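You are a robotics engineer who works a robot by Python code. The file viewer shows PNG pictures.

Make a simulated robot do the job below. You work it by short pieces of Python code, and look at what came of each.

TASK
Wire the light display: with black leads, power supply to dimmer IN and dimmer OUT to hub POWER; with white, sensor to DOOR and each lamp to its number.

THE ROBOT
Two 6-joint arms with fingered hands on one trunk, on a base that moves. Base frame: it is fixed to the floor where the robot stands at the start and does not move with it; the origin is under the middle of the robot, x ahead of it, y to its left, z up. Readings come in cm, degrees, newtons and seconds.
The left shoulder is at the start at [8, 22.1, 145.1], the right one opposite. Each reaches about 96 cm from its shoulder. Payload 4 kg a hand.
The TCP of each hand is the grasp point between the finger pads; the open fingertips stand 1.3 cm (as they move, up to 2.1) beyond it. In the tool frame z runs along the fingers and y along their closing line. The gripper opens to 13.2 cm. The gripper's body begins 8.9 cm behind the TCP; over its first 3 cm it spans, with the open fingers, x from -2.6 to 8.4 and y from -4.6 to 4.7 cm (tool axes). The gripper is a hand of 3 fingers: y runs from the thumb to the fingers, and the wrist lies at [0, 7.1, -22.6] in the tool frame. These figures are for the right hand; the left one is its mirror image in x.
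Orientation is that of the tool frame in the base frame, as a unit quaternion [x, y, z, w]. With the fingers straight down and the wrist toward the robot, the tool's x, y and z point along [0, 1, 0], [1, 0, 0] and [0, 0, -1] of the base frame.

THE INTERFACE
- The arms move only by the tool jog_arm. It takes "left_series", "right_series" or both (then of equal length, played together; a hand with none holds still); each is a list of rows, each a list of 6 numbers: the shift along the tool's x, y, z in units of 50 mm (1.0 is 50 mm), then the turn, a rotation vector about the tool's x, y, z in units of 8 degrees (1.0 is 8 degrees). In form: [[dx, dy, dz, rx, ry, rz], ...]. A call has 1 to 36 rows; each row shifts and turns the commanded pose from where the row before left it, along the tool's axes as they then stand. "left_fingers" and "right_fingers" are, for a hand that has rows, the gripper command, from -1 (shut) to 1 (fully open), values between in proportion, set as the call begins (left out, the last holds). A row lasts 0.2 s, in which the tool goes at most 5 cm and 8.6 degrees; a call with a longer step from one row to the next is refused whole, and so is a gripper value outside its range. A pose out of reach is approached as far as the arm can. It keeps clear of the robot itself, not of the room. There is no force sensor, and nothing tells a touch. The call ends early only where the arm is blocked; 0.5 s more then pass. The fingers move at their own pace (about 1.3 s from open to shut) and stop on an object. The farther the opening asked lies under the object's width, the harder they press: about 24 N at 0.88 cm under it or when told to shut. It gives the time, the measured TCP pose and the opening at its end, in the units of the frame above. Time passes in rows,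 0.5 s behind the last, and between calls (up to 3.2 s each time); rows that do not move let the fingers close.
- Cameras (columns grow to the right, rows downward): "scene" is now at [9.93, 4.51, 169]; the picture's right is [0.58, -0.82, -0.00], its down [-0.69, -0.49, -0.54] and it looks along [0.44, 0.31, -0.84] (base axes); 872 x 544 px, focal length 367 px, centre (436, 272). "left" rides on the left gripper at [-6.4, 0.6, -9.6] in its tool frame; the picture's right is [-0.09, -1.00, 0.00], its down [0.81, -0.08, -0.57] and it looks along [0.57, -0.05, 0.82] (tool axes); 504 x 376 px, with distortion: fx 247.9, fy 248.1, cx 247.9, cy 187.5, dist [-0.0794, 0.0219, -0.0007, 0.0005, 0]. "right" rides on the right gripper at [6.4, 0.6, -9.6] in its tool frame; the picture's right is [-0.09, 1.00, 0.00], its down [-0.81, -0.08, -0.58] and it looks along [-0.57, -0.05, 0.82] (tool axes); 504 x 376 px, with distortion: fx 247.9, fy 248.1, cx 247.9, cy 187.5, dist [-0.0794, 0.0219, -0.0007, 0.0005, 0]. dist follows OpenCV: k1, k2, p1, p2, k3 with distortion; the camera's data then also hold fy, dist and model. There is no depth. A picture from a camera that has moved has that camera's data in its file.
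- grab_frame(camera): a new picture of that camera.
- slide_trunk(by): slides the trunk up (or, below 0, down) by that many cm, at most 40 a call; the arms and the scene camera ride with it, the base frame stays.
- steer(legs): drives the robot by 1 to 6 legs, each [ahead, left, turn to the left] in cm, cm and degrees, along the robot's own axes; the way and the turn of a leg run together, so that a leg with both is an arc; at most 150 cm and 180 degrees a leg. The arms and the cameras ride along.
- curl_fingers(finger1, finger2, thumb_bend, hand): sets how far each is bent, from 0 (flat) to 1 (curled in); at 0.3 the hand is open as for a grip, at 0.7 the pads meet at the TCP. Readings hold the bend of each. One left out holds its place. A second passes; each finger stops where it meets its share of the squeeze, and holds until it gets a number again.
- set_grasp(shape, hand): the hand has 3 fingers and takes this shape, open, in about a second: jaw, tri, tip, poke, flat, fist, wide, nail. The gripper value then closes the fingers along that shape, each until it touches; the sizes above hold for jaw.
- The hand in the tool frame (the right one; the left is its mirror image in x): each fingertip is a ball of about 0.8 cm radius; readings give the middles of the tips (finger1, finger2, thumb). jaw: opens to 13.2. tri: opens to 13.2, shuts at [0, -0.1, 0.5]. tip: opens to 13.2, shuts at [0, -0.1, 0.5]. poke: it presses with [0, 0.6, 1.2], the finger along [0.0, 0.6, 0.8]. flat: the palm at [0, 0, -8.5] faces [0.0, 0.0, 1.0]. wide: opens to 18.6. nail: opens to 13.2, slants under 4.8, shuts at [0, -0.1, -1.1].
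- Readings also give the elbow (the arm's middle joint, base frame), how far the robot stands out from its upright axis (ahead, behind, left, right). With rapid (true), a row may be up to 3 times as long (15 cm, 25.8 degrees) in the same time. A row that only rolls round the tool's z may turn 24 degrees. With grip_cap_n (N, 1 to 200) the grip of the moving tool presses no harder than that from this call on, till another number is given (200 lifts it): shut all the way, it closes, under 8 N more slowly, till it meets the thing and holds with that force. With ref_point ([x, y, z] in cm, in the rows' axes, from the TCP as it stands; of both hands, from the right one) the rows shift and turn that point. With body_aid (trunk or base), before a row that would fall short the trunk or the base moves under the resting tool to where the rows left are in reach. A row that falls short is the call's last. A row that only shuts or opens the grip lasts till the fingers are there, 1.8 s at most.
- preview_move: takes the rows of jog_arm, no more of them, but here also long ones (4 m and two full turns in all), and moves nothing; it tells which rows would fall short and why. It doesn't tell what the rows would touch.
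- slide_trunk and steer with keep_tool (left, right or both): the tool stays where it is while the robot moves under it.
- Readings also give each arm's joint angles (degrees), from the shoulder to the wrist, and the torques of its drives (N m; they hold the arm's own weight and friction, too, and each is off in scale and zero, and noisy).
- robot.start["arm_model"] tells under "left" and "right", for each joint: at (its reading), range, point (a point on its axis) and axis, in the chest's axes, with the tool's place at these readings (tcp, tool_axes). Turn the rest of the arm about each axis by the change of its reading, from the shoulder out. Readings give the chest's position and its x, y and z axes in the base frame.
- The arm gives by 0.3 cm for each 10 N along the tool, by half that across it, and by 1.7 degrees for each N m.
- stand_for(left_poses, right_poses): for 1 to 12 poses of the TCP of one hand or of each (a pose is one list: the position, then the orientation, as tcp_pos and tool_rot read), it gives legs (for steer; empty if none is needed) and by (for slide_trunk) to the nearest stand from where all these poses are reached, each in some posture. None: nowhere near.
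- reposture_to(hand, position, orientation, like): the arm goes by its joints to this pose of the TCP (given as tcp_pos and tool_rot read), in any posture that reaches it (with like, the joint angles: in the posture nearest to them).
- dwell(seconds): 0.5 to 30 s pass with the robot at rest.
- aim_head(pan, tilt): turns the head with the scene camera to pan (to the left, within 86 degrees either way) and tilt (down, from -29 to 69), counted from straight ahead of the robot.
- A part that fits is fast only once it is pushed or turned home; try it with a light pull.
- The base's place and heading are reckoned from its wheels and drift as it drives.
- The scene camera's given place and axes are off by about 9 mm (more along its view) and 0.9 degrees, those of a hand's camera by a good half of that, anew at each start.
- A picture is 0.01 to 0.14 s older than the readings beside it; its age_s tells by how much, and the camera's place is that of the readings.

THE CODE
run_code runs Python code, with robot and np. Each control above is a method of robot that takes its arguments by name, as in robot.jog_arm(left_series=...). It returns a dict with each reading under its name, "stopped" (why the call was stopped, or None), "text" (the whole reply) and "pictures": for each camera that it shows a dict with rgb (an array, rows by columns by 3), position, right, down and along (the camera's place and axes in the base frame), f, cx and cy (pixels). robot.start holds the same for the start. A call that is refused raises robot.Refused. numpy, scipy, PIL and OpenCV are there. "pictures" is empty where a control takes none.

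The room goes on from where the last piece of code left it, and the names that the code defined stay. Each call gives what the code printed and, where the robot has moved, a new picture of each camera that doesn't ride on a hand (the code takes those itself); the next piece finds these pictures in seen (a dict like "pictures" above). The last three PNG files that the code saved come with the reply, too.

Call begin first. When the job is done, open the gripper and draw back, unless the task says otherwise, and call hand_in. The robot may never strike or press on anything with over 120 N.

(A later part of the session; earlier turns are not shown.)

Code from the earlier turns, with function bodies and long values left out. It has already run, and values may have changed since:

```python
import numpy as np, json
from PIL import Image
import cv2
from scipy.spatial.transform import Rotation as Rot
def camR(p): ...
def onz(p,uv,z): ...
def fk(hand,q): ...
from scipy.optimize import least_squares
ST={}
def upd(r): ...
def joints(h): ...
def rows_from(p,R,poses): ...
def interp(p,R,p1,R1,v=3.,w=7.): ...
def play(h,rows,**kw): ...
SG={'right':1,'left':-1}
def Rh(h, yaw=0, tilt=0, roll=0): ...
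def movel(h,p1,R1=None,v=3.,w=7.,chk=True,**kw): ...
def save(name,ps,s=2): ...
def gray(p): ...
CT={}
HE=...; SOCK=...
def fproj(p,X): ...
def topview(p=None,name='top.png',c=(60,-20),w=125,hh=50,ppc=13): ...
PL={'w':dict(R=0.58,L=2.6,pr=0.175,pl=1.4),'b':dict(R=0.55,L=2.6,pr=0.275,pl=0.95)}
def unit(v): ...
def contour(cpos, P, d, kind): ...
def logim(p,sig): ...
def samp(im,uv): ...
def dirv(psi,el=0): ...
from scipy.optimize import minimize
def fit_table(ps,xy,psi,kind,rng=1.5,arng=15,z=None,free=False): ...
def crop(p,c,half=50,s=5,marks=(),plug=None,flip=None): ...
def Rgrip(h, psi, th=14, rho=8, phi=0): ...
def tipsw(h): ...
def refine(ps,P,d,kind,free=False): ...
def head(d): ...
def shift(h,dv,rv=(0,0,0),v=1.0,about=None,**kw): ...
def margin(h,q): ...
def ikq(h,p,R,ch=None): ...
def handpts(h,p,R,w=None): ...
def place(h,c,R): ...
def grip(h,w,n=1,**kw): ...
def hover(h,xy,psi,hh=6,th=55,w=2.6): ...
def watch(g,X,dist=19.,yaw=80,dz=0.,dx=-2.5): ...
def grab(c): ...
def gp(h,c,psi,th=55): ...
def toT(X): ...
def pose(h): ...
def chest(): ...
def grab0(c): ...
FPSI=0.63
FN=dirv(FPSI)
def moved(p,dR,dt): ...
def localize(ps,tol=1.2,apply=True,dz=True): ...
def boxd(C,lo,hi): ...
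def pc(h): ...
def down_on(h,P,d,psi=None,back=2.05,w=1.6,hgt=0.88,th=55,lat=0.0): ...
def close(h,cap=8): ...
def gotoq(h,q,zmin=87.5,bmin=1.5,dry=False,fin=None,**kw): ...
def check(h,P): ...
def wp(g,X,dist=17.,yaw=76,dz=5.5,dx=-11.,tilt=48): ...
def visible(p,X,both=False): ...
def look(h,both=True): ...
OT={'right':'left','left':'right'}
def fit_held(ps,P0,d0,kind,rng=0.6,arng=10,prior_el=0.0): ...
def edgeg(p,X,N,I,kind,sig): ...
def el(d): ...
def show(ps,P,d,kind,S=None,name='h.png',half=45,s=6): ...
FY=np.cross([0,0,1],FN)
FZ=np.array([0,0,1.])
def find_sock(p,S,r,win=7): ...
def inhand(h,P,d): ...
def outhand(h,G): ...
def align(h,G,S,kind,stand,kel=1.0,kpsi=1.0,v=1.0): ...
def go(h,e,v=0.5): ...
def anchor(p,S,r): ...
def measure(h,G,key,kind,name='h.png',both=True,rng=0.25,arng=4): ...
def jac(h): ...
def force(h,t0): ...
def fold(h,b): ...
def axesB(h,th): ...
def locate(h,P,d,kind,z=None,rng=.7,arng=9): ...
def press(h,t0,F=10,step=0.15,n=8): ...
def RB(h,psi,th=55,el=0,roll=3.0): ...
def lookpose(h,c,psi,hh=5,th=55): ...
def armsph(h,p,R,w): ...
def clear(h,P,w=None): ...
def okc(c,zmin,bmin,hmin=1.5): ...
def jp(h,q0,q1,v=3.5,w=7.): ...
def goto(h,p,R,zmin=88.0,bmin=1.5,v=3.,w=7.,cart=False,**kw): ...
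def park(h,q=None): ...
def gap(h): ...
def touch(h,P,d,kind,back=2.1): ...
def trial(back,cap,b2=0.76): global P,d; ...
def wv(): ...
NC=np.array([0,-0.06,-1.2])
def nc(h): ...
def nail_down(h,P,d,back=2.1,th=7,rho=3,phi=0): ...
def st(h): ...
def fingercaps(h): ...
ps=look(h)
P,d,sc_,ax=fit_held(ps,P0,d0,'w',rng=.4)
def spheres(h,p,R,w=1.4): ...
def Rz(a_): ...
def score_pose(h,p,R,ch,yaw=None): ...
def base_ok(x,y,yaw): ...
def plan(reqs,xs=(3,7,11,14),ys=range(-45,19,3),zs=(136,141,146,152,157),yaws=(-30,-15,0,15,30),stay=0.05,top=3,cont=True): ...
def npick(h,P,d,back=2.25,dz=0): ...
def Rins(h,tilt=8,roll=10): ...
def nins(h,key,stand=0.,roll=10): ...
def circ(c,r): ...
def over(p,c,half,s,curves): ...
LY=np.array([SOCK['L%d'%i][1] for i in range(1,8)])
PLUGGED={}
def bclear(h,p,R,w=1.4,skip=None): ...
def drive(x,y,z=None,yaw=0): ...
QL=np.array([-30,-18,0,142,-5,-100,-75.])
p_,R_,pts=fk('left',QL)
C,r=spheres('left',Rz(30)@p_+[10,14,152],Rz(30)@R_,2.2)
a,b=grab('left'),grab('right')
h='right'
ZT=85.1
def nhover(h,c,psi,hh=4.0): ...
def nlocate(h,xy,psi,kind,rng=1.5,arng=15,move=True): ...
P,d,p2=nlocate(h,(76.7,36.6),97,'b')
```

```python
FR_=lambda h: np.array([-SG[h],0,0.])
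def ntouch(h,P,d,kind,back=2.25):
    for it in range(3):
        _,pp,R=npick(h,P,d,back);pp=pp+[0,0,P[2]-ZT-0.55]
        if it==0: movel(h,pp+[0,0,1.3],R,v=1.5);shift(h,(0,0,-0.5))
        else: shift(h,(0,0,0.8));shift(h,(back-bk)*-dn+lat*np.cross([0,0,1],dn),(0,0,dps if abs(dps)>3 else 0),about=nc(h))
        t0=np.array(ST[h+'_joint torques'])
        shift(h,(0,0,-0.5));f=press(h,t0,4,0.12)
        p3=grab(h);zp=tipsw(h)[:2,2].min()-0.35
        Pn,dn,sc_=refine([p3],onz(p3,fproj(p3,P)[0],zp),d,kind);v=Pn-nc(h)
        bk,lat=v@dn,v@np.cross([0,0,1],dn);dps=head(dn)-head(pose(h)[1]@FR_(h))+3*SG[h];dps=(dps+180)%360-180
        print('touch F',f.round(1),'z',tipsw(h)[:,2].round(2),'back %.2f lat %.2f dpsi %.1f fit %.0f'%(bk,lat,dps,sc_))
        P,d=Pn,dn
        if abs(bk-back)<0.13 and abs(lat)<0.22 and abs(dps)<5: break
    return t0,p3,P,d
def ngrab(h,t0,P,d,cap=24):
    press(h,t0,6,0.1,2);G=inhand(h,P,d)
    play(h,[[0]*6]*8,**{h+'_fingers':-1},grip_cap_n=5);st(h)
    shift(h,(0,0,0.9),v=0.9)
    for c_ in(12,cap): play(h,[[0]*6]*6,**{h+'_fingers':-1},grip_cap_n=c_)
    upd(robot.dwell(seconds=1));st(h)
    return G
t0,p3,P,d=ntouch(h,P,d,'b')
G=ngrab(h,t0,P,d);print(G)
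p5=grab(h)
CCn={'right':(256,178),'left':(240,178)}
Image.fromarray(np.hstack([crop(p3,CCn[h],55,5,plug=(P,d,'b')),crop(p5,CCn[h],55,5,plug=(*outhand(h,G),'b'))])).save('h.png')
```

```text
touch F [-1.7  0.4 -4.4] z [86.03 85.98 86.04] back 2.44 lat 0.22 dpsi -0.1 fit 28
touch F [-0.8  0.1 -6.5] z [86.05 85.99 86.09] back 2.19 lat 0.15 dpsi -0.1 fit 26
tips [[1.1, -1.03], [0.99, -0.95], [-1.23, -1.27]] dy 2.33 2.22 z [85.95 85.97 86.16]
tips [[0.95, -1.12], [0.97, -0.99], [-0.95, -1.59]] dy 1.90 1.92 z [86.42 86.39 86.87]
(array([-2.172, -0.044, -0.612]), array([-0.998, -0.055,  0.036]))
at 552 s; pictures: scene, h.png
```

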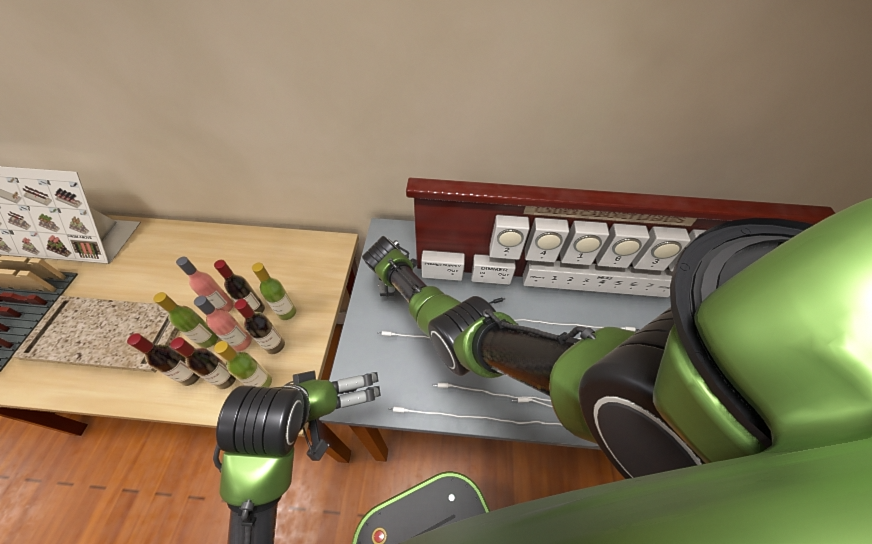

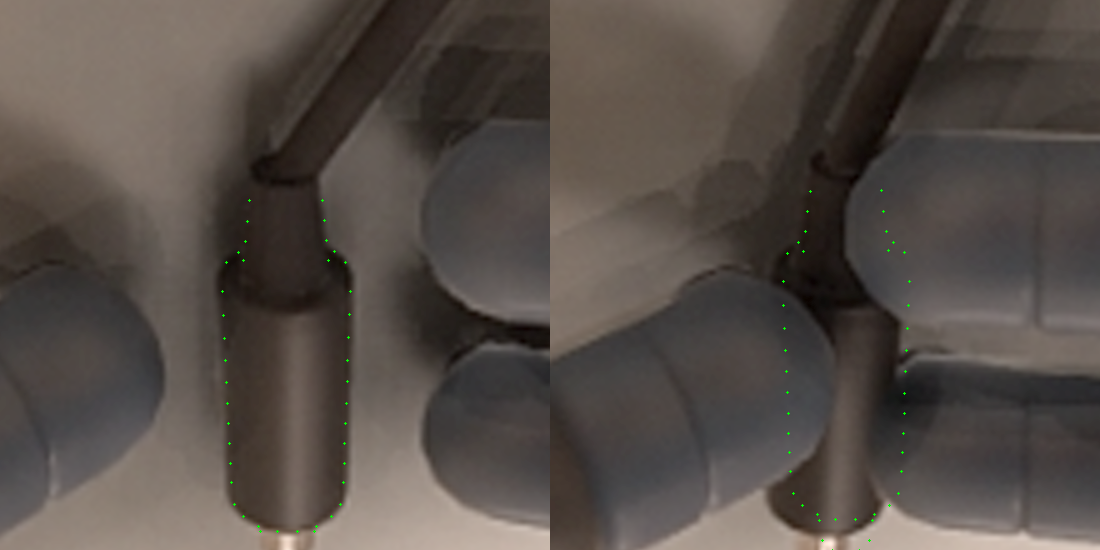

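```python
def carry(h,wps,v=2.0,w=6.,bmin=1.0,dry=False):
    p,R=pose(h);p0,R0=p,R;P=[]
    for p1,R1 in wps: P+=interp(p,R,np.array(p1,float),R1,v,w);p,R=P[-1]
    e,q=check(h,P);c=clear(h,P[1:])
    if dry: return e,q,c
    if e>0.3 or c[1]<bmin or c[4]<1: raise RuntimeError('carry %s %s %s'%(e,q,c))
    return play(h,rows_from(p0,R0,P))
def npose(h,c,psi,tilt=3,roll=0): R=Rgrip(h,psi,tilt,roll,4);return np.array(c,float)-R@NC,R
def wp(g,X,dist=18.,yaw=84,dz=-0.5,dx=0.,tilt=66):
    s=SG[g];R=Rh(g,s*yaw,tilt);cam=np.array(X,float)+[dx,-s*dist,dz];return (g,cam-R@CT[g][0],R)
X0=np.array([68.5,17,92.5])
carry(h,[npose(h,(74,35,91),97),npose(h,(68,27,92.5),50),npose(h,X0,FPSI,8,10)]);st(h)
w_=wp('left',X0,dist=20,dx=0.5,yaw=82);print(score_pose(*w_,chest()[0]),clear('left',[w_[1:]]))
goto(*w_);upd(robot.dwell(seconds=.5))
ps=look(h);P,d=outhand(h,G)
P,d,sc_,ax=fit_held(ps,P,dirv(head(d)-4,el(d)-2),'b',rng=.4);G=inhand(h,P,d);print(G,head(d),el(d),sc_,ax)
show(ps,P,d,'b')
```

```text
tips [[0.95, -1.12], [0.97, -0.99], [-0.95, -1.59]] dy 1.90 1.92 z [92.68 92.93 92.98]
(-99, None) [90.   4.3 25.1 49.9  2.5]
Traceback (most recent call last):
  File "code75", line 15, in <module>
    goto(*w_);upd(robot.dwell(seconds=.5))
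    ~~~~^^^^^
  File "code56", line 25, in goto
    if q is None or margin(h,q)<0: raise RuntimeError('no ik %s'%q)
                                   ^^^^^^^^^^^^^^^^^^^^^^^^^^^^^^^^
RuntimeError: no ik None
at 557 s; pictures: scene
```

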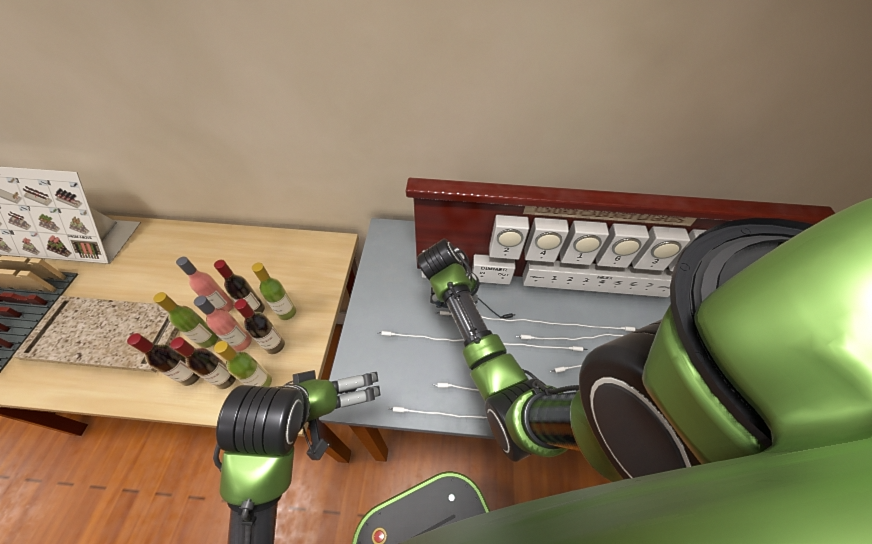

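```python
def find_watch(g,X,zs=None,others=(),top=3):
    c0=chest()[0];out=[];s=SG[g]
    for z in zs or [c0[2]]:
        ch=np.r_[c0[:2],z];mo=min([score_pose(*o,ch)[0] for o in others]+[99])
        if mo<2: continue
        for dist in(18,20,23):
            for dx in(1,-2,-5):
                for yaw in(85,72,60):
                    for dz,tilt in((-0.5,64),(3,52)):
                        w_=wp(g,X,dist,yaw,dz,dx,tilt);m,q=score_pose(*w_,ch)
                        if m<3 or abs(np.degrees(np.arctan2(dist,-dx+1.5))-yaw)>25: continue
                        out.append((min(m,mo,10)-0.4*dist+0.9*dx-1.0*dz-0.1*abs(z-c0[2]),z,(dist,yaw,dz,dx,tilt),w_,m,mo))
    out.sort(key=lambda o:-o[0])
    for o in out:
        c=clear(g,[o[3][1:]])
        if okc(c,87,1.0,1.5): print('watch z %.0f'%o[1],o[2],'m %.0f %.0f'%o[4:],c);return o[1],o[3]
    return None,None
z,w_=find_watch('left',X0,zs=[152,146,141,136],others=[(h,*pose(h)),nins(h,'PS')])
S3=topview()
```

```text
watch z 152 (20, 60, -0.5, -2, 64) m 10 15 [90.1  5.5 24.9 46.1  2.6]
at 557 s; pictures: top.png
```

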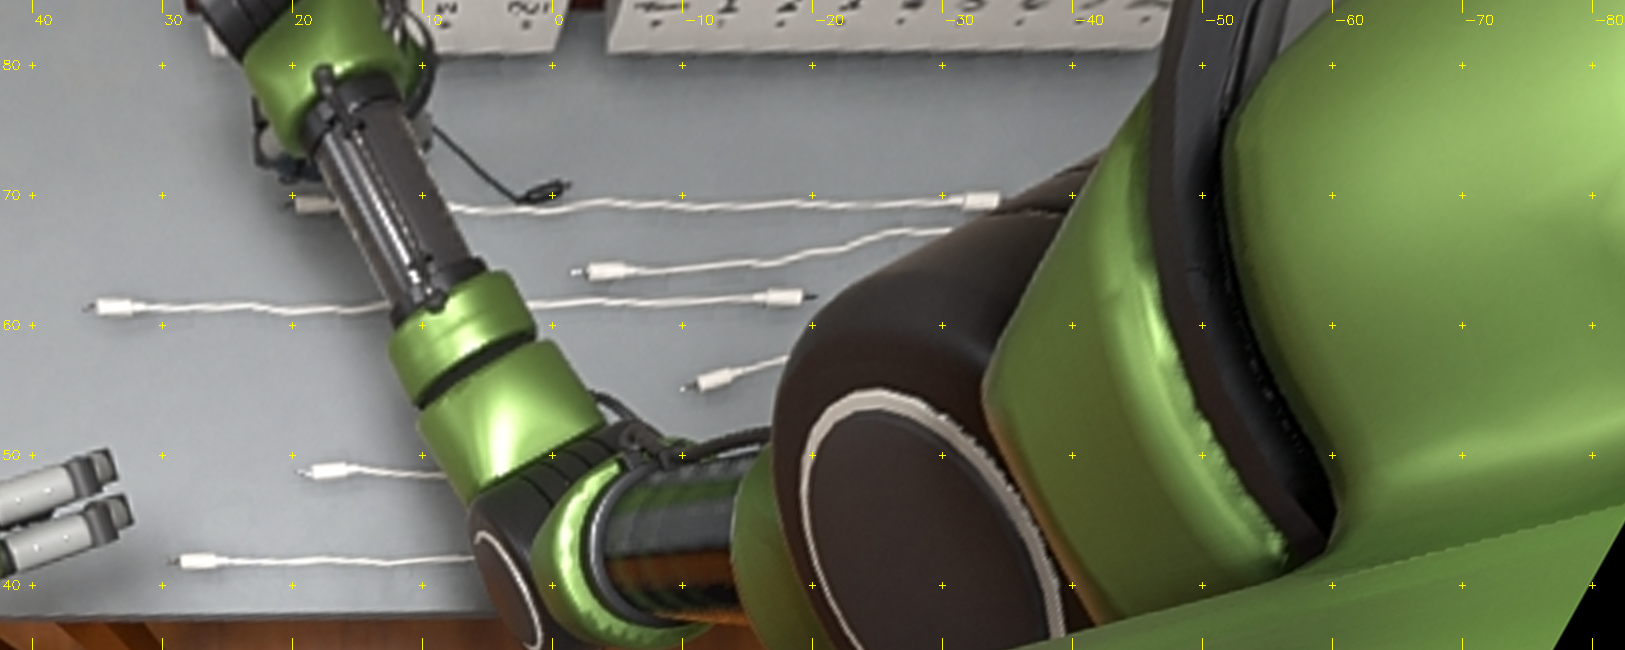

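```python
goto(*w_);upd(robot.dwell(seconds=.5))
ps=look(h);P,d=outhand(h,G)
P,d,sc_,ax=fit_held(ps,P,dirv(head(d)-4,el(d)-2),'b',rng=.4);G=inhand(h,P,d);print(G,head(d),el(d),sc_,ax)
show(ps,P,d,'b')
localize(ps[:1],apply=False);localize(ps[1:],apply=False)
save('i.png',[ps[0]['rgb'][::-1,::-1],ps[1]['rgb'][::-1,::-1]],1.3)
```

```text
(array([-2.237, -0.334, -0.629]), array([-0.995, -0.094,  0.024])) -1.5483949243136128 6.220832626369985 44.879732953202215 0.017702214993312926
few dots [['PS']]
few dots [['PS', 'DOUT']]
at 571 s; pictures: scene, h.png, i.png
```

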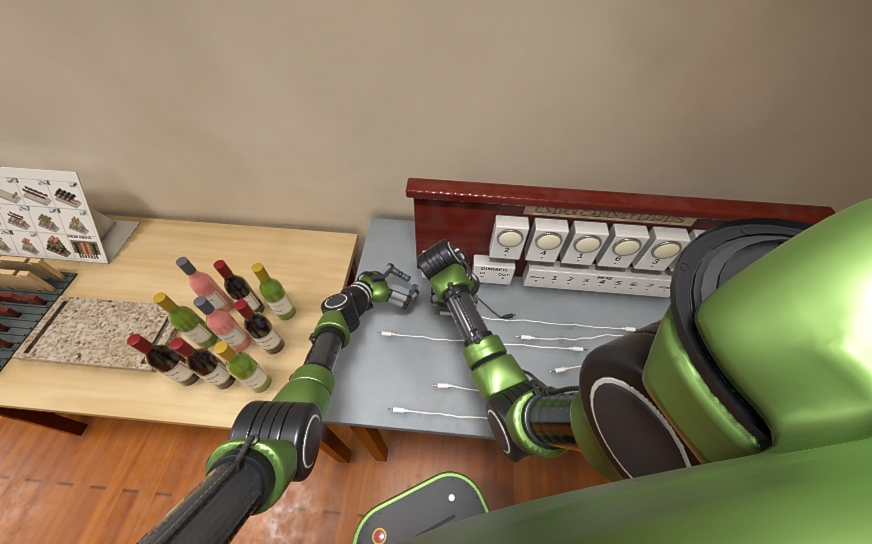

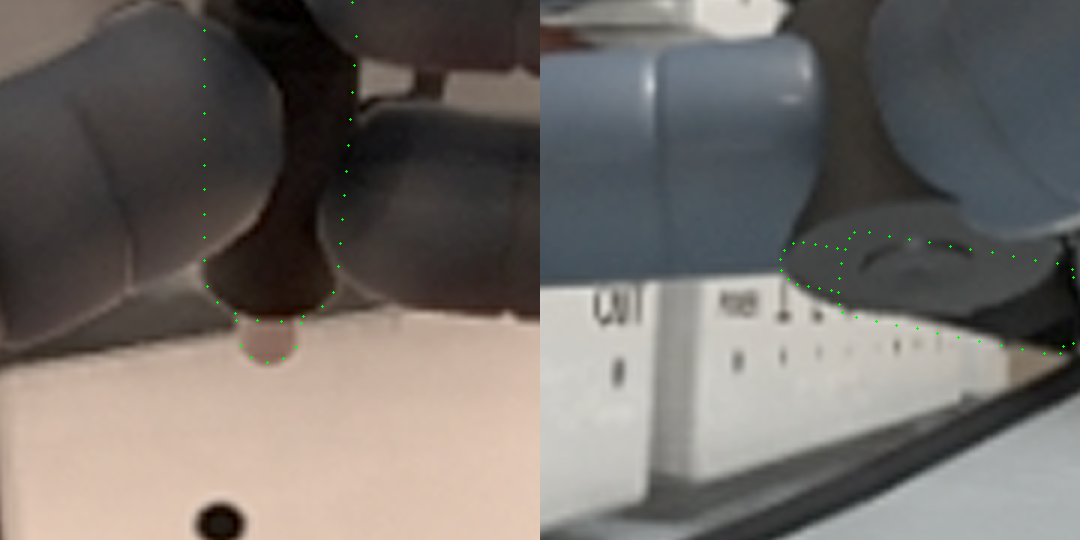

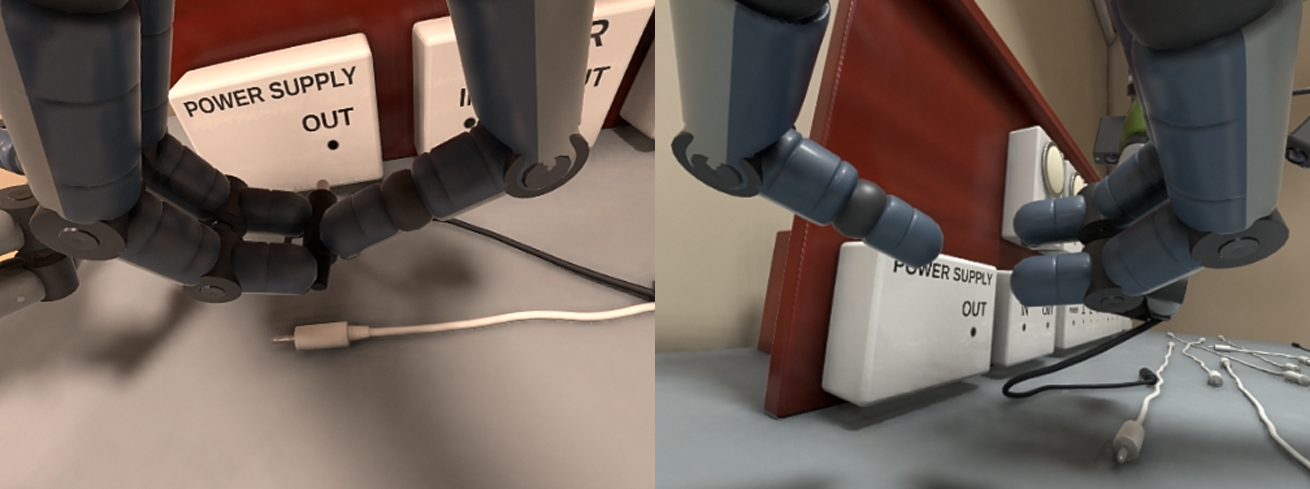

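```python
cam=grab('left')['position'];ax_=np.cross(dirv(-60),[0,0,1])
shift('left',(0,0.5,-0.3),ax_*11,about=cam,v=1.5);upd(robot.dwell(seconds=.5));print(joints('left'),clear('left',[pose('left')]))
ps=look(h);P,d=outhand(h,G)
P,d,sc_,ax=fit_held(ps,P,dirv(head(d),3),'b',rng=.4);G=inhand(h,P,d);print(G,head(d),el(d),sc_,ax)
show(ps,P,d,'b')
```

```text
[-23.6  31.6   0.   27.9 123.9 -30.3 126.8] [89.5  6.  25.8 48.   2.9]
(array([-2.084, -0.327, -0.787]), array([-0.995, -0.093, -0.02 ])) -2.018351603686582 8.712788944455626 62.08005610572802 0.04530637208329473
at 573 s; pictures: scene, h.png
```

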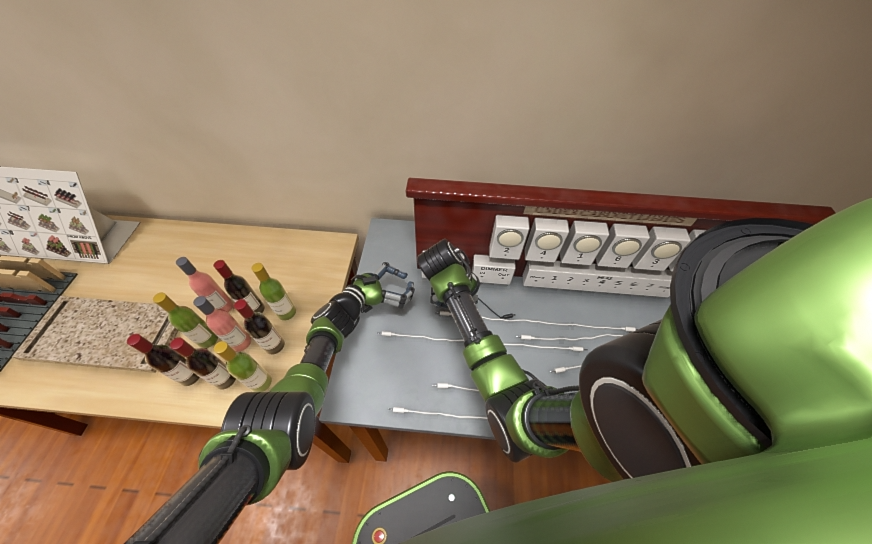

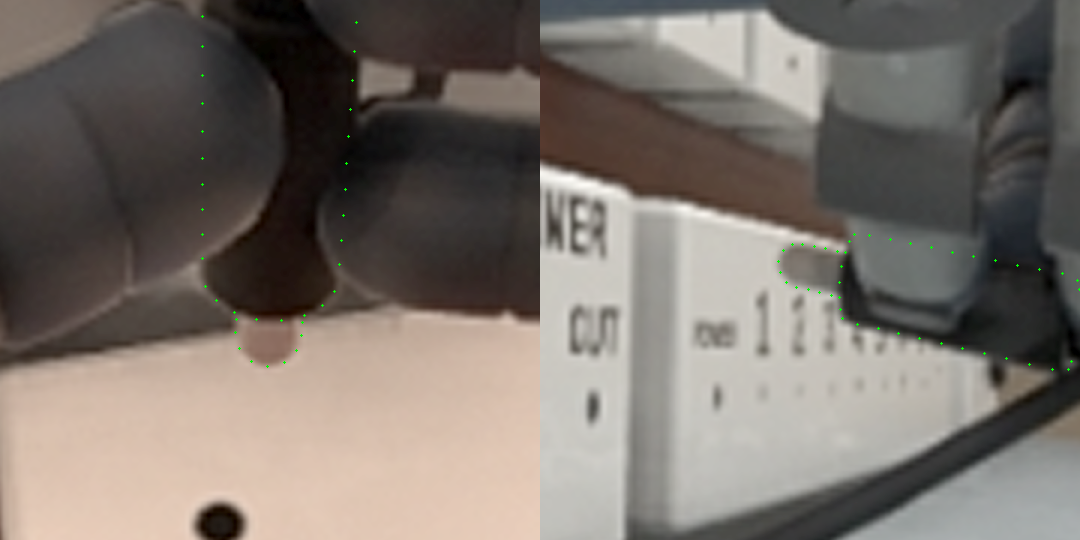

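```python
align(h,G,SOCK['PS'],'b',1.5,kel=0.75,v=1.2); upd(robot.dwell(seconds=.5))
print(bclear(h,*pose(h),0.5),clear(h,[pose(h)]))
G,e,ps,Pd=measure(h,G,'PS','b');print(G)
```

```text
(2.74, 10) [89.1  2.7 -1.1 24.7  4.9]
PS gap,left,up [1.49 0.03 0.07] psi -1.4 el 3.6 | dt [[0.02, 0.06, 0.04], [-0.02, -0.01, -0.06]] q [0.97 0.69] | fit 46 ax -0.04 moved [-0.08 -0.    0.14]
(array([-2.168, -0.332, -0.644]), array([-0.993, -0.108, -0.045]))
at 576 s; pictures: scene, h.png
```

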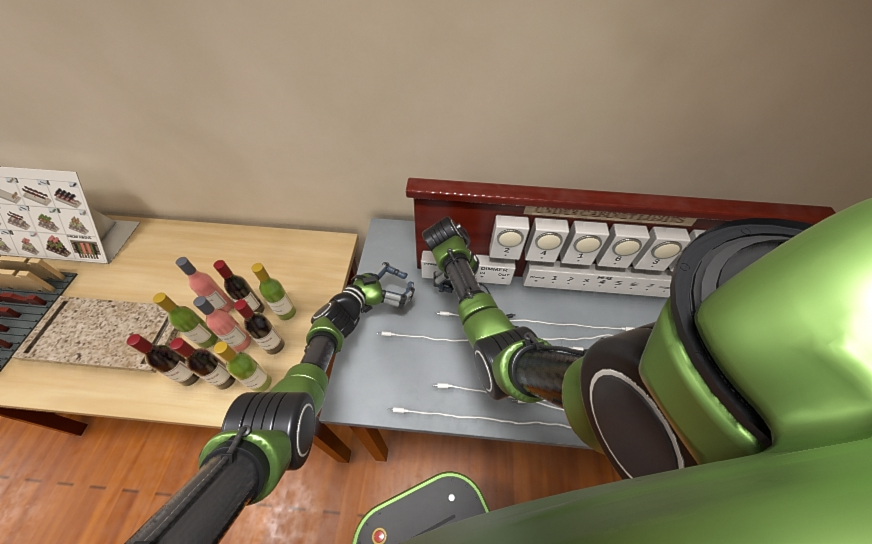

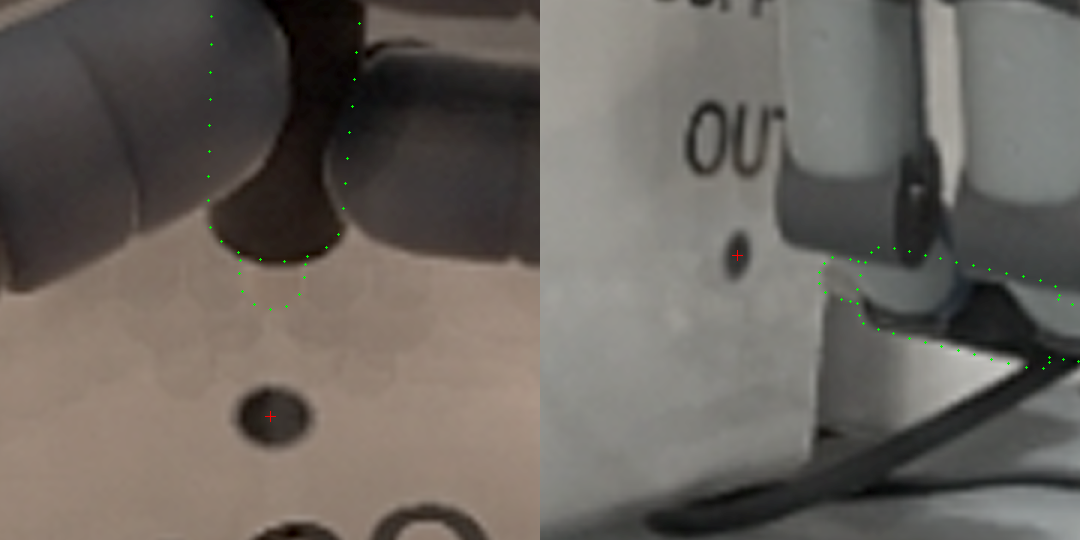

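```python
SR={'b':0.35,'w':0.25}
def find_sock(p,S,r,win=7):
    an=np.linspace(0,2*np.pi,24,endpoint=False);U=np.outer(np.cos(an),FY)+np.outer(np.sin(an),FZ)
    c=fproj(p,S)[0];rim=fproj(p,S+U*r)-c;nr=rim/np.linalg.norm(rim,axis=1,keepdims=True)
    ins=np.vstack([rim*0.35,rim*0.75]);out=rim+nr*1.6
    im=logim(p,0.6)
    def f(o):
        o=np.atleast_2d(o)+c; return samp(im,o[:,None]+out[None]).mean(1)-samp(im,o[:,None]+ins[None]).mean(1)
    G=np.mgrid[-win:win+.1:.5,-win:win+.1:.5].reshape(2,-1).T;v=f(G);o=G[v.argmax()];q=float(v.max())
    g=gray(p);bg=np.median(samp(g,c+o+out));dk=np.median(samp(g,c+o+ins));thr=(bg+dk)/2
    for it in range(2):
        ts=np.linspace(0.3,1.9,33);L=samp(g,(c+o)[None,None]+rim[:,None]*ts[None,:,None]);E=[];Wt=[]
        for k in range(len(rim)):
            j=np.where((L[k,:-1]<thr)&(L[k,1:]>=thr))[0]
            if len(j): j=j[0];E.append((k,ts[j]+(ts[1]-ts[0])*(thr-L[k,j])/(L[k,j+1]-L[k,j])))
        if len(E)<12: break
        k=np.array([e_[0] for e_ in E]);t=np.array([e_[1] for e_ in E]);A=np.c_[np.ones(len(k)),np.cos(an[k]),np.sin(an[k])]
        x=least_squares(lambda x:A@x-t,[1,0,0],loss='soft_l1',f_scale=0.05).x
        o=o+x[1]*(rim[0]-rim[12])/2+x[2]*(rim[6]-rim[18])/2
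    return c+o,q
go(h,(e[0]-0.7,e[1],e[2]),v=0.5);upd(robot.dwell(seconds=.5))
G,e,ps,Pd=measure(h,G,'PS','b')
def pushsteps(h,key,steps,first=(0,0,0),both=True,name='i.png',Fmax=25,half=40):
    go(h,first);t0=np.array(ST[h+'_joint torques']);x0=pose(h)[0];ims=[];cum=0
    for k,s_ in enumerate(steps):
        go(h,(s_,0,0),v=0.25);cum+=s_;f=force(h,t0)
        print('cmd %.2f'%cum,(pose(h)[0]-x0).round(2),'F',f.round(1),np.array(ST[h+'_fingertips'])[:,1].tolist())
        im=[crop(grab(h),(CCn[h][0],205),half,4)]
        if both: im.append(crop(grab(OT[h]),SOCK[key]-FN,half,4)[::-1,::-1])
        ims.append(np.vstack(im))
        if f[0]>Fmax or gap(h)<1.7: break
    Image.fromarray(np.hstack(ims)).save(name);return t0,x0
if max(abs(e[1]),abs(e[2]))<0.12: t0,x0=pushsteps(h,'PS',[0.25,0.2,0.2],first=(e[0]-0.3,e[1],e[2]))
```

```text
PS gap,left,up [ 1.08 -0.37  0.11] psi 2.3 el 1.0 | dt [[0.0, 0.12, 0.03], [-0.02, -0.01, -0.07]] q [0.81 0.49] | fit 42 ax 0.00 moved [ 0.38  0.33 -0.04]
at 577 s; pictures: scene, h.png
```

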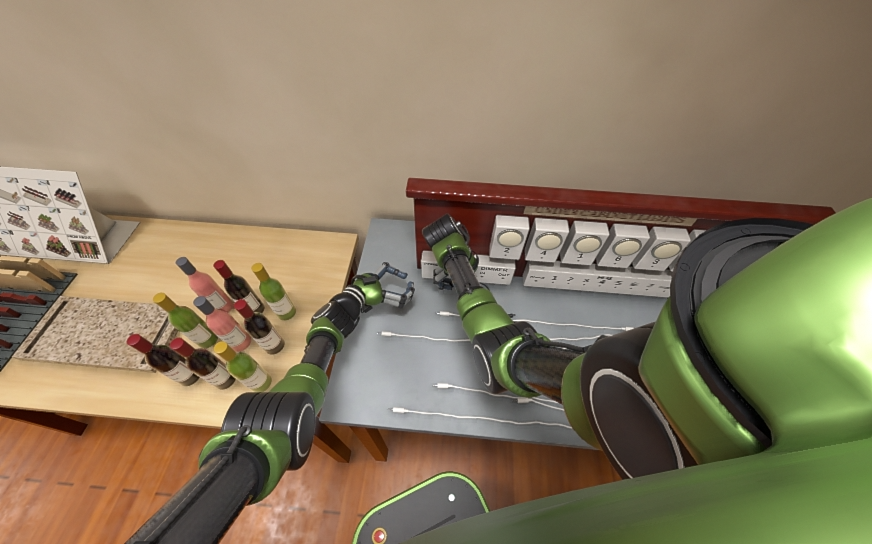

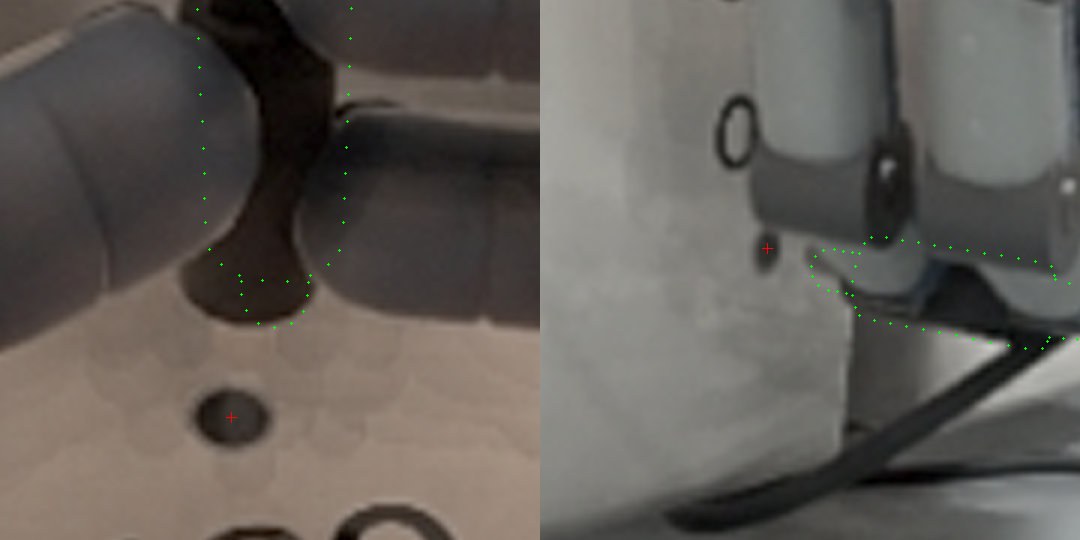

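```python
G=(np.array([-2.168,-0.332,-0.644]),unit([-0.993,-0.108,-0.045]))
def camT(h):
    t,Rc=CT[h];return t+Rc@HE[h][:3],Rc@Rot.from_rotvec(HE[h][3:]).as_matrix()
def hold_pose(p,G):
    t,Rc=camT(p['cam']);Rw=camR(p)@Rc.T;return p['position']+Rw@(G[0]-t),Rw@G[1]
def to_G(p,P,d):
    t,Rc=camT(p['cam']);Rw=camR(p)@Rc.T;return t+Rw.T@(P-p['position']),Rw.T@d
def slide_fit(p,G,kind,rng=0.12):
    # refine only across the view ray (2 shifts + yaw), own camera
    P,d=hold_pose(p,G);v=unit(P-p['position']);n=unit(np.cross(d,v));m=np.cross(v,n)
    def un(x): d2=unit(d+n*x[2]*0.3);return P+n*x[0]+m*x[1],d2
    X,N,I=contour(p['position'],P,d,kind);vis=visible(p,X,False)
    def sc(x):
        X,N,I=contour(p['position'],*un(x),kind)
        k=min(len(X),len(vis));g=edgeg(p,X,N,I,kind,0.7)[:k]
        return -(g*vis[:k]*np.where(I[:k]==1,2,1)).sum()+((x/0.15)**2).sum()*0.5
    cs=sorted([np.array([a_,b_,0]) for a_ in np.linspace(-rng,rng,5) for b_ in np.linspace(-rng,rng,5)],key=sc)
    s=minimize(sc,cs[0],method='Nelder-Mead',options=dict(initial_simplex=np.vstack([cs[0],cs[0]+0.04*np.eye(3)]),xatol=3e-3,fatol=1e-2))
    return to_G(p,*un(s.x)),s.x
def mono(h,G,key,kind,refit=True,name='h.png'):
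    p=look(h,False)[0];S=SOCK[key];x=0
    if refit: G,x=slide_fit(p,G,kind)
    p,q=anchor(p,S,SR[kind]);P,d=hold_pose(p,G);tip=P+d*PL[kind]['pl'];e=S-tip;e=np.array([e@FN,e@FY,e[2]])
    print(key,'gap,left,up',e.round(2),'psi %.1f el %.1f'%(head(d)-FPSI,el(d)),'dt',p['dt'].round(2),'q %.2f'%q,'slide',np.round(x,2))
    Image.fromarray(crop(p,P+d*0.3,45,6,plug=(P,d,kind),marks=[S])).save(name)
    return G,e,p
G,e,p=mono(h,G,'PS','b')
```

```text
PS gap,left,up [ 0.63 -0.12  0.07] psi -0.9 el 3.7 dt [0.   0.12 0.03] q 0.81 slide [0.07 0.03 0.03]
at 577 s; pictures: h.png
```

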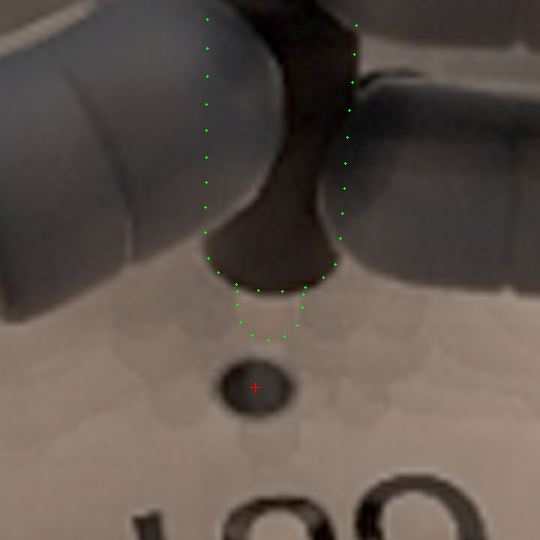

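```python
go(h,(e[0]-0.35,e[1],e[2]*0.7),v=0.3);upd(robot.dwell(seconds=.5))
G,e,p=mono(h,G,'PS','b',refit=False)
if max(abs(e[1]),abs(e[2]))<0.1: t0,x0=pushsteps(h,'PS',[0.25,0.2,0.2,0.2],first=(e[0]-0.25,e[1],e[2]*0.7))
```

```text
PS gap,left,up [ 0.42  0.09 -0.02] psi -0.9 el 3.6 dt [-0.02  0.08 -0.  ] q 0.71 slide 0
cmd 0.25 [ 0.15  0.03 -0.02] F [ 0.8 -0.3 -0.2] [0.95, 0.97, -0.95]
cmd 0.45 [ 0.47  0.04 -0.12] F [ 1.  -0.2 -0.7] [0.95, 0.97, -0.95]
cmd 0.65 [ 0.6  -0.01 -0.14] F [2.4 2.  0.8] [0.95, 0.97, -0.95]
cmd 0.85 [ 0.63 -0.06 -0.14] F [ 3.9  0.7 -0.5] [0.95, 0.97, -0.95]
at 583 s; pictures: scene, h.png, i.png
```

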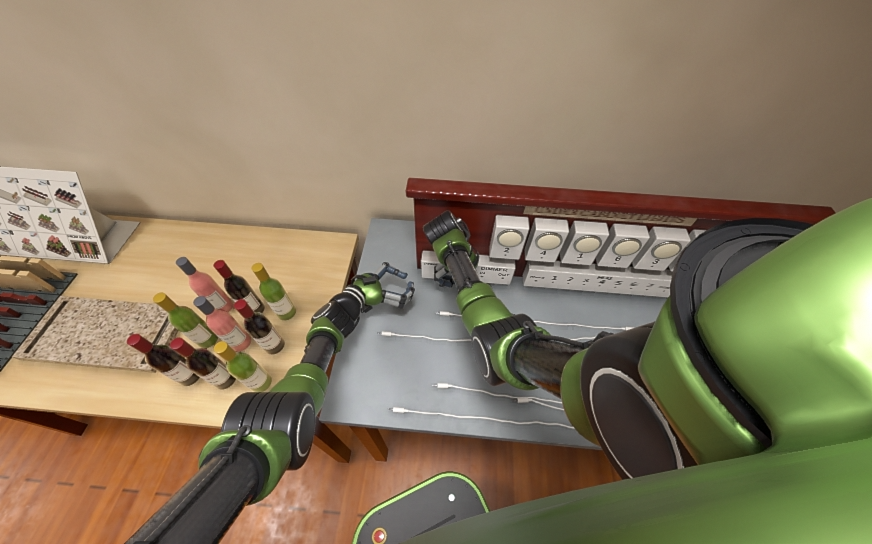

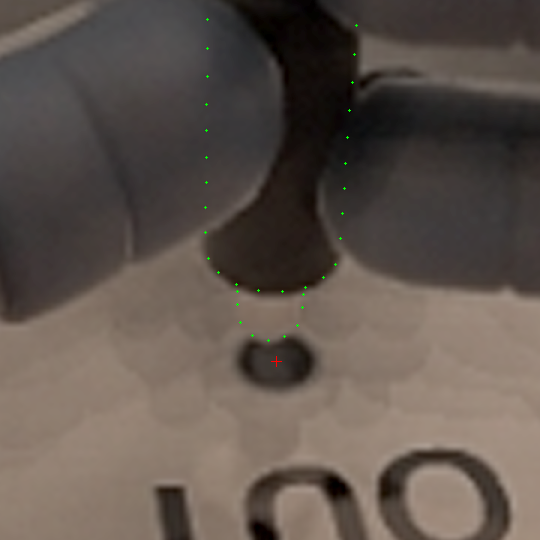

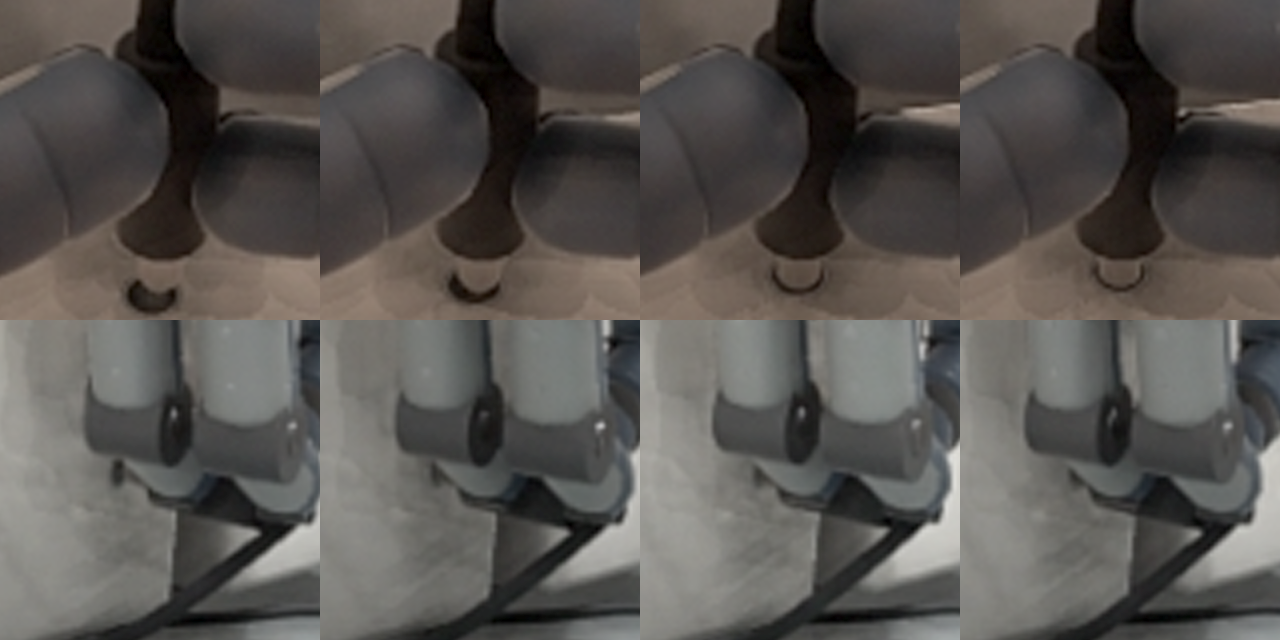

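```python
def more(h,key,steps,t0,x0,both=True,name='i.png',Fmax=25,half=40):
    ims=[]
    for k,s_ in enumerate(steps):
        go(h,(s_,0,0) if np.isscalar(s_) else s_,v=0.25);f=force(h,t0)
        print('+',s_,(pose(h)[0]-x0).round(2),'F',f.round(1),np.array(ST[h+'_fingertips'])[:,1].tolist())
        im=[crop(grab(h),(CCn[h][0],205),half,4)]
        if both: im.append(crop(grab(OT[h]),SOCK[key]-FN,half,4)[::-1,::-1])
        ims.append(np.vstack(im))
        if f[0]>Fmax or gap(h)<1.7: break
    Image.fromarray(np.hstack(ims)).save(name)
more(h,'PS',[0.2,0.2,0.2,0.2],t0,x0,Fmax=16)
```

```text
+ 0.2 [ 0.84  0.   -0.07] F [5.4 0.3 0.5] [0.95, 0.97, -0.95]
+ 0.2 [ 0.86  0.04 -0.14] F [ 8.1 -0.1 -0.5] [0.95, 1.0, -0.95]
+ 0.2 [ 1.08  0.   -0.05] F [ 9.9  0.4 -0. ] [0.95, 1.02, -0.95]
+ 0.2 [ 1.36 -0.06 -0.22] F [ 9.2  0.6 -1.8] [0.95, 1.02, -0.95]
at 585 s; pictures: scene, i.png
```

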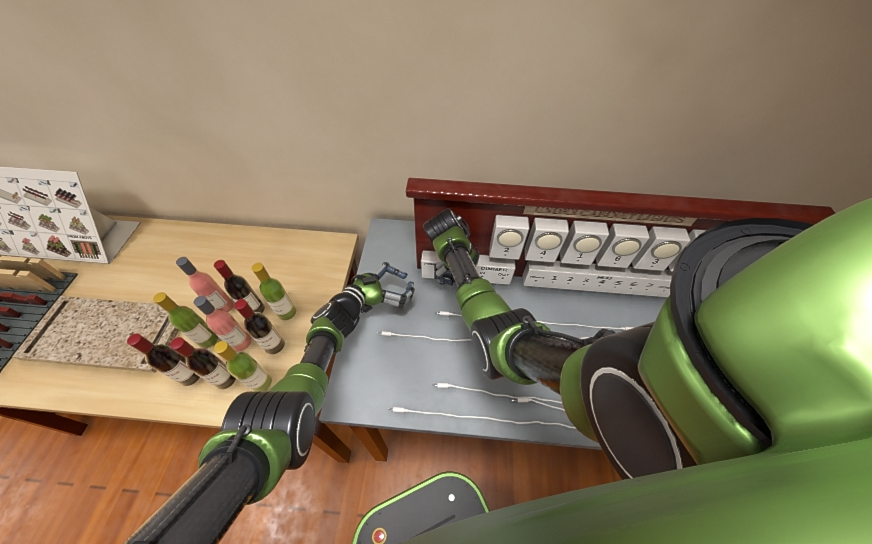

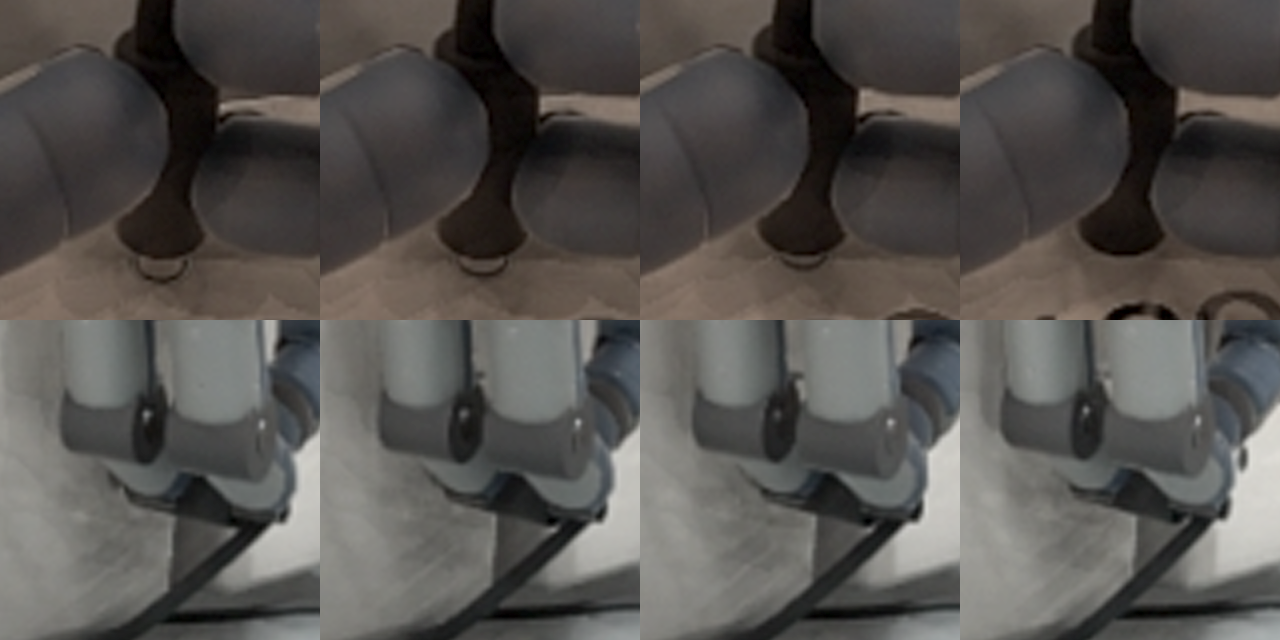

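```python
more(h,'PS',[0.2,0.2,-0.8,-0.35,-0.15],t0,x0,Fmax=30)
```

```text
+ 0.2 [ 1.42 -0.06 -0.23] F [ 9.5  0.3 -1.4] [0.95, 1.02, -0.95]
+ 0.2 [1.54 0.01 0.01] F [13.1  1.8 -1.1] [0.95, 1.02, -0.95]
+ -0.8 [1.51 0.03 0.04] F [-1.9  1.9  0.5] [0.95, 1.02, -0.95]
+ -0.35 [1.19 0.07 0.03] F [-7.2  2.  -0.3] [0.95, 1.02, -0.97]
+ -0.15 [ 1.17 -0.09 -0.14] F [-7.8  1.8  0.7] [0.95, 1.02, -0.97]
at 588 s; pictures: scene, i.png
```

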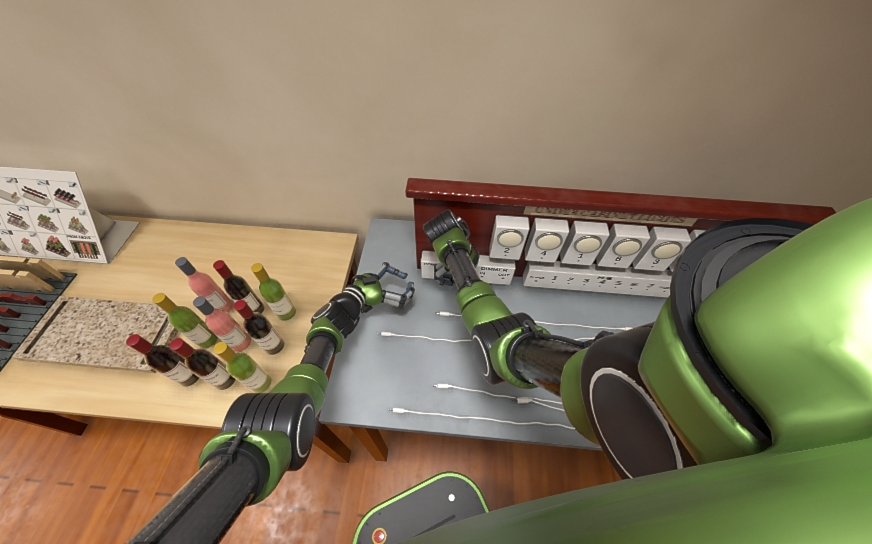

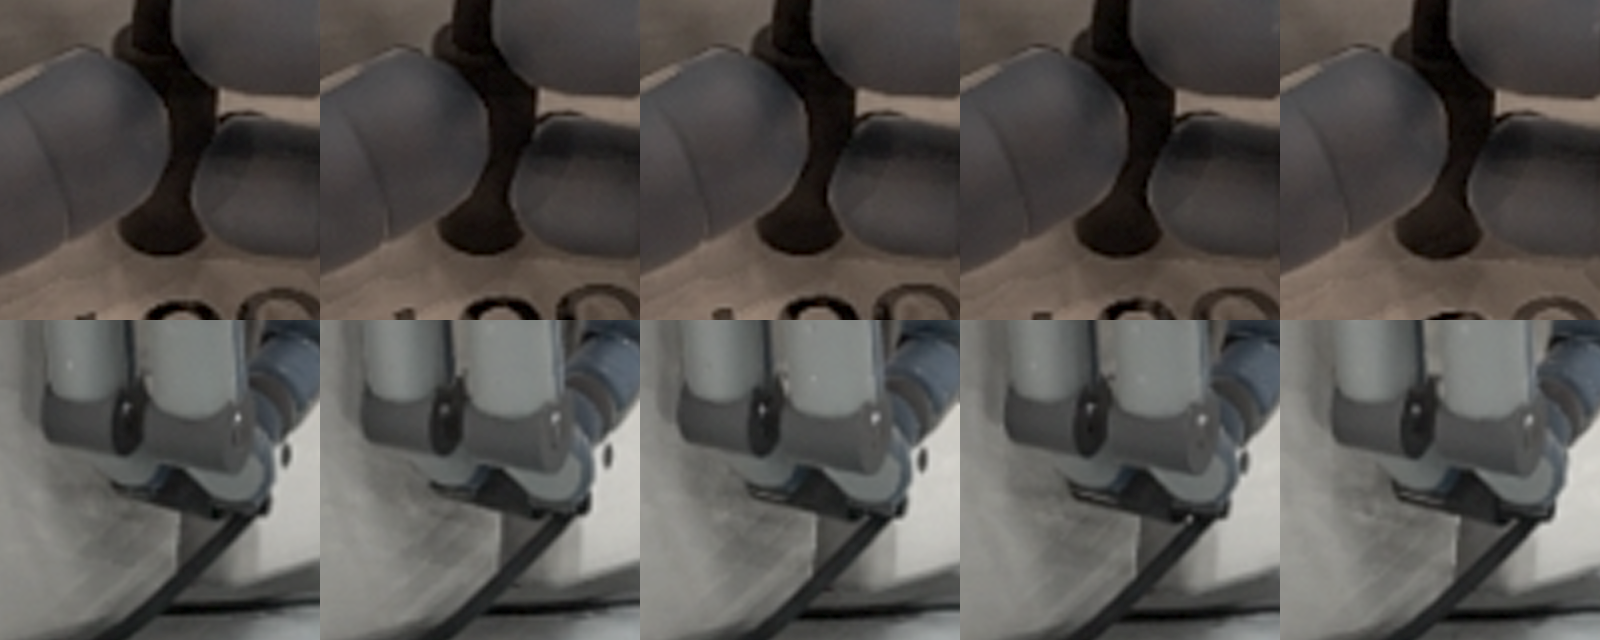

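```python
more(h,'PS',[0.7,0.3,0.3,0.2],t0,x0,Fmax=16)
def release(h,t0,w=1.9):
    f=force(h,t0)
    if f[0]>3: go(h,(-min(0.8,(f[0]-2)/19),0,0),v=0.3)
    print('unloaded',force(h,t0).round(1))
    grip(h,w,7,grip_cap_n=5)
    p,R=pose(h);shift(h,-R[:,2]*2.0-FN*0.4,v=0.7);shift(h,-R[:,2]*1.0-FN*3,v=1.5)
release(h,t0);upd(robot.dwell(seconds=.5))
a,b=grab(h),grab('left')
S=SOCK['PS'];Image.fromarray(np.hstack([crop(a,S-FN*1.5,45,6,plug=(S,FN,'b')),crop(b,S-FN*1.5,45,6,plug=(S,FN,'b'))[::-1,::-1]])).save('h.png')
```

```text
+ 0.7 [ 1.14  0.07 -0.16] F [ 6.2  1.3 -1.3] [0.86, 1.02, -0.97]
+ 0.3 [ 1.17  0.08 -0.21] F [10.9  2.3 -0.8] [0.86, 1.02, -0.97]
+ 0.3 [ 1.49  0.02 -0.13] F [15.   1.2 -1.4] [0.86, 1.02, -0.97]
+ 0.2 [ 1.51  0.02 -0.13] F [17.1  1.  -1.2] [0.86, 1.02, -0.97]
unloaded [4.6 1.9 0.5]
at 597 s; pictures: scene, i.png, h.png
```

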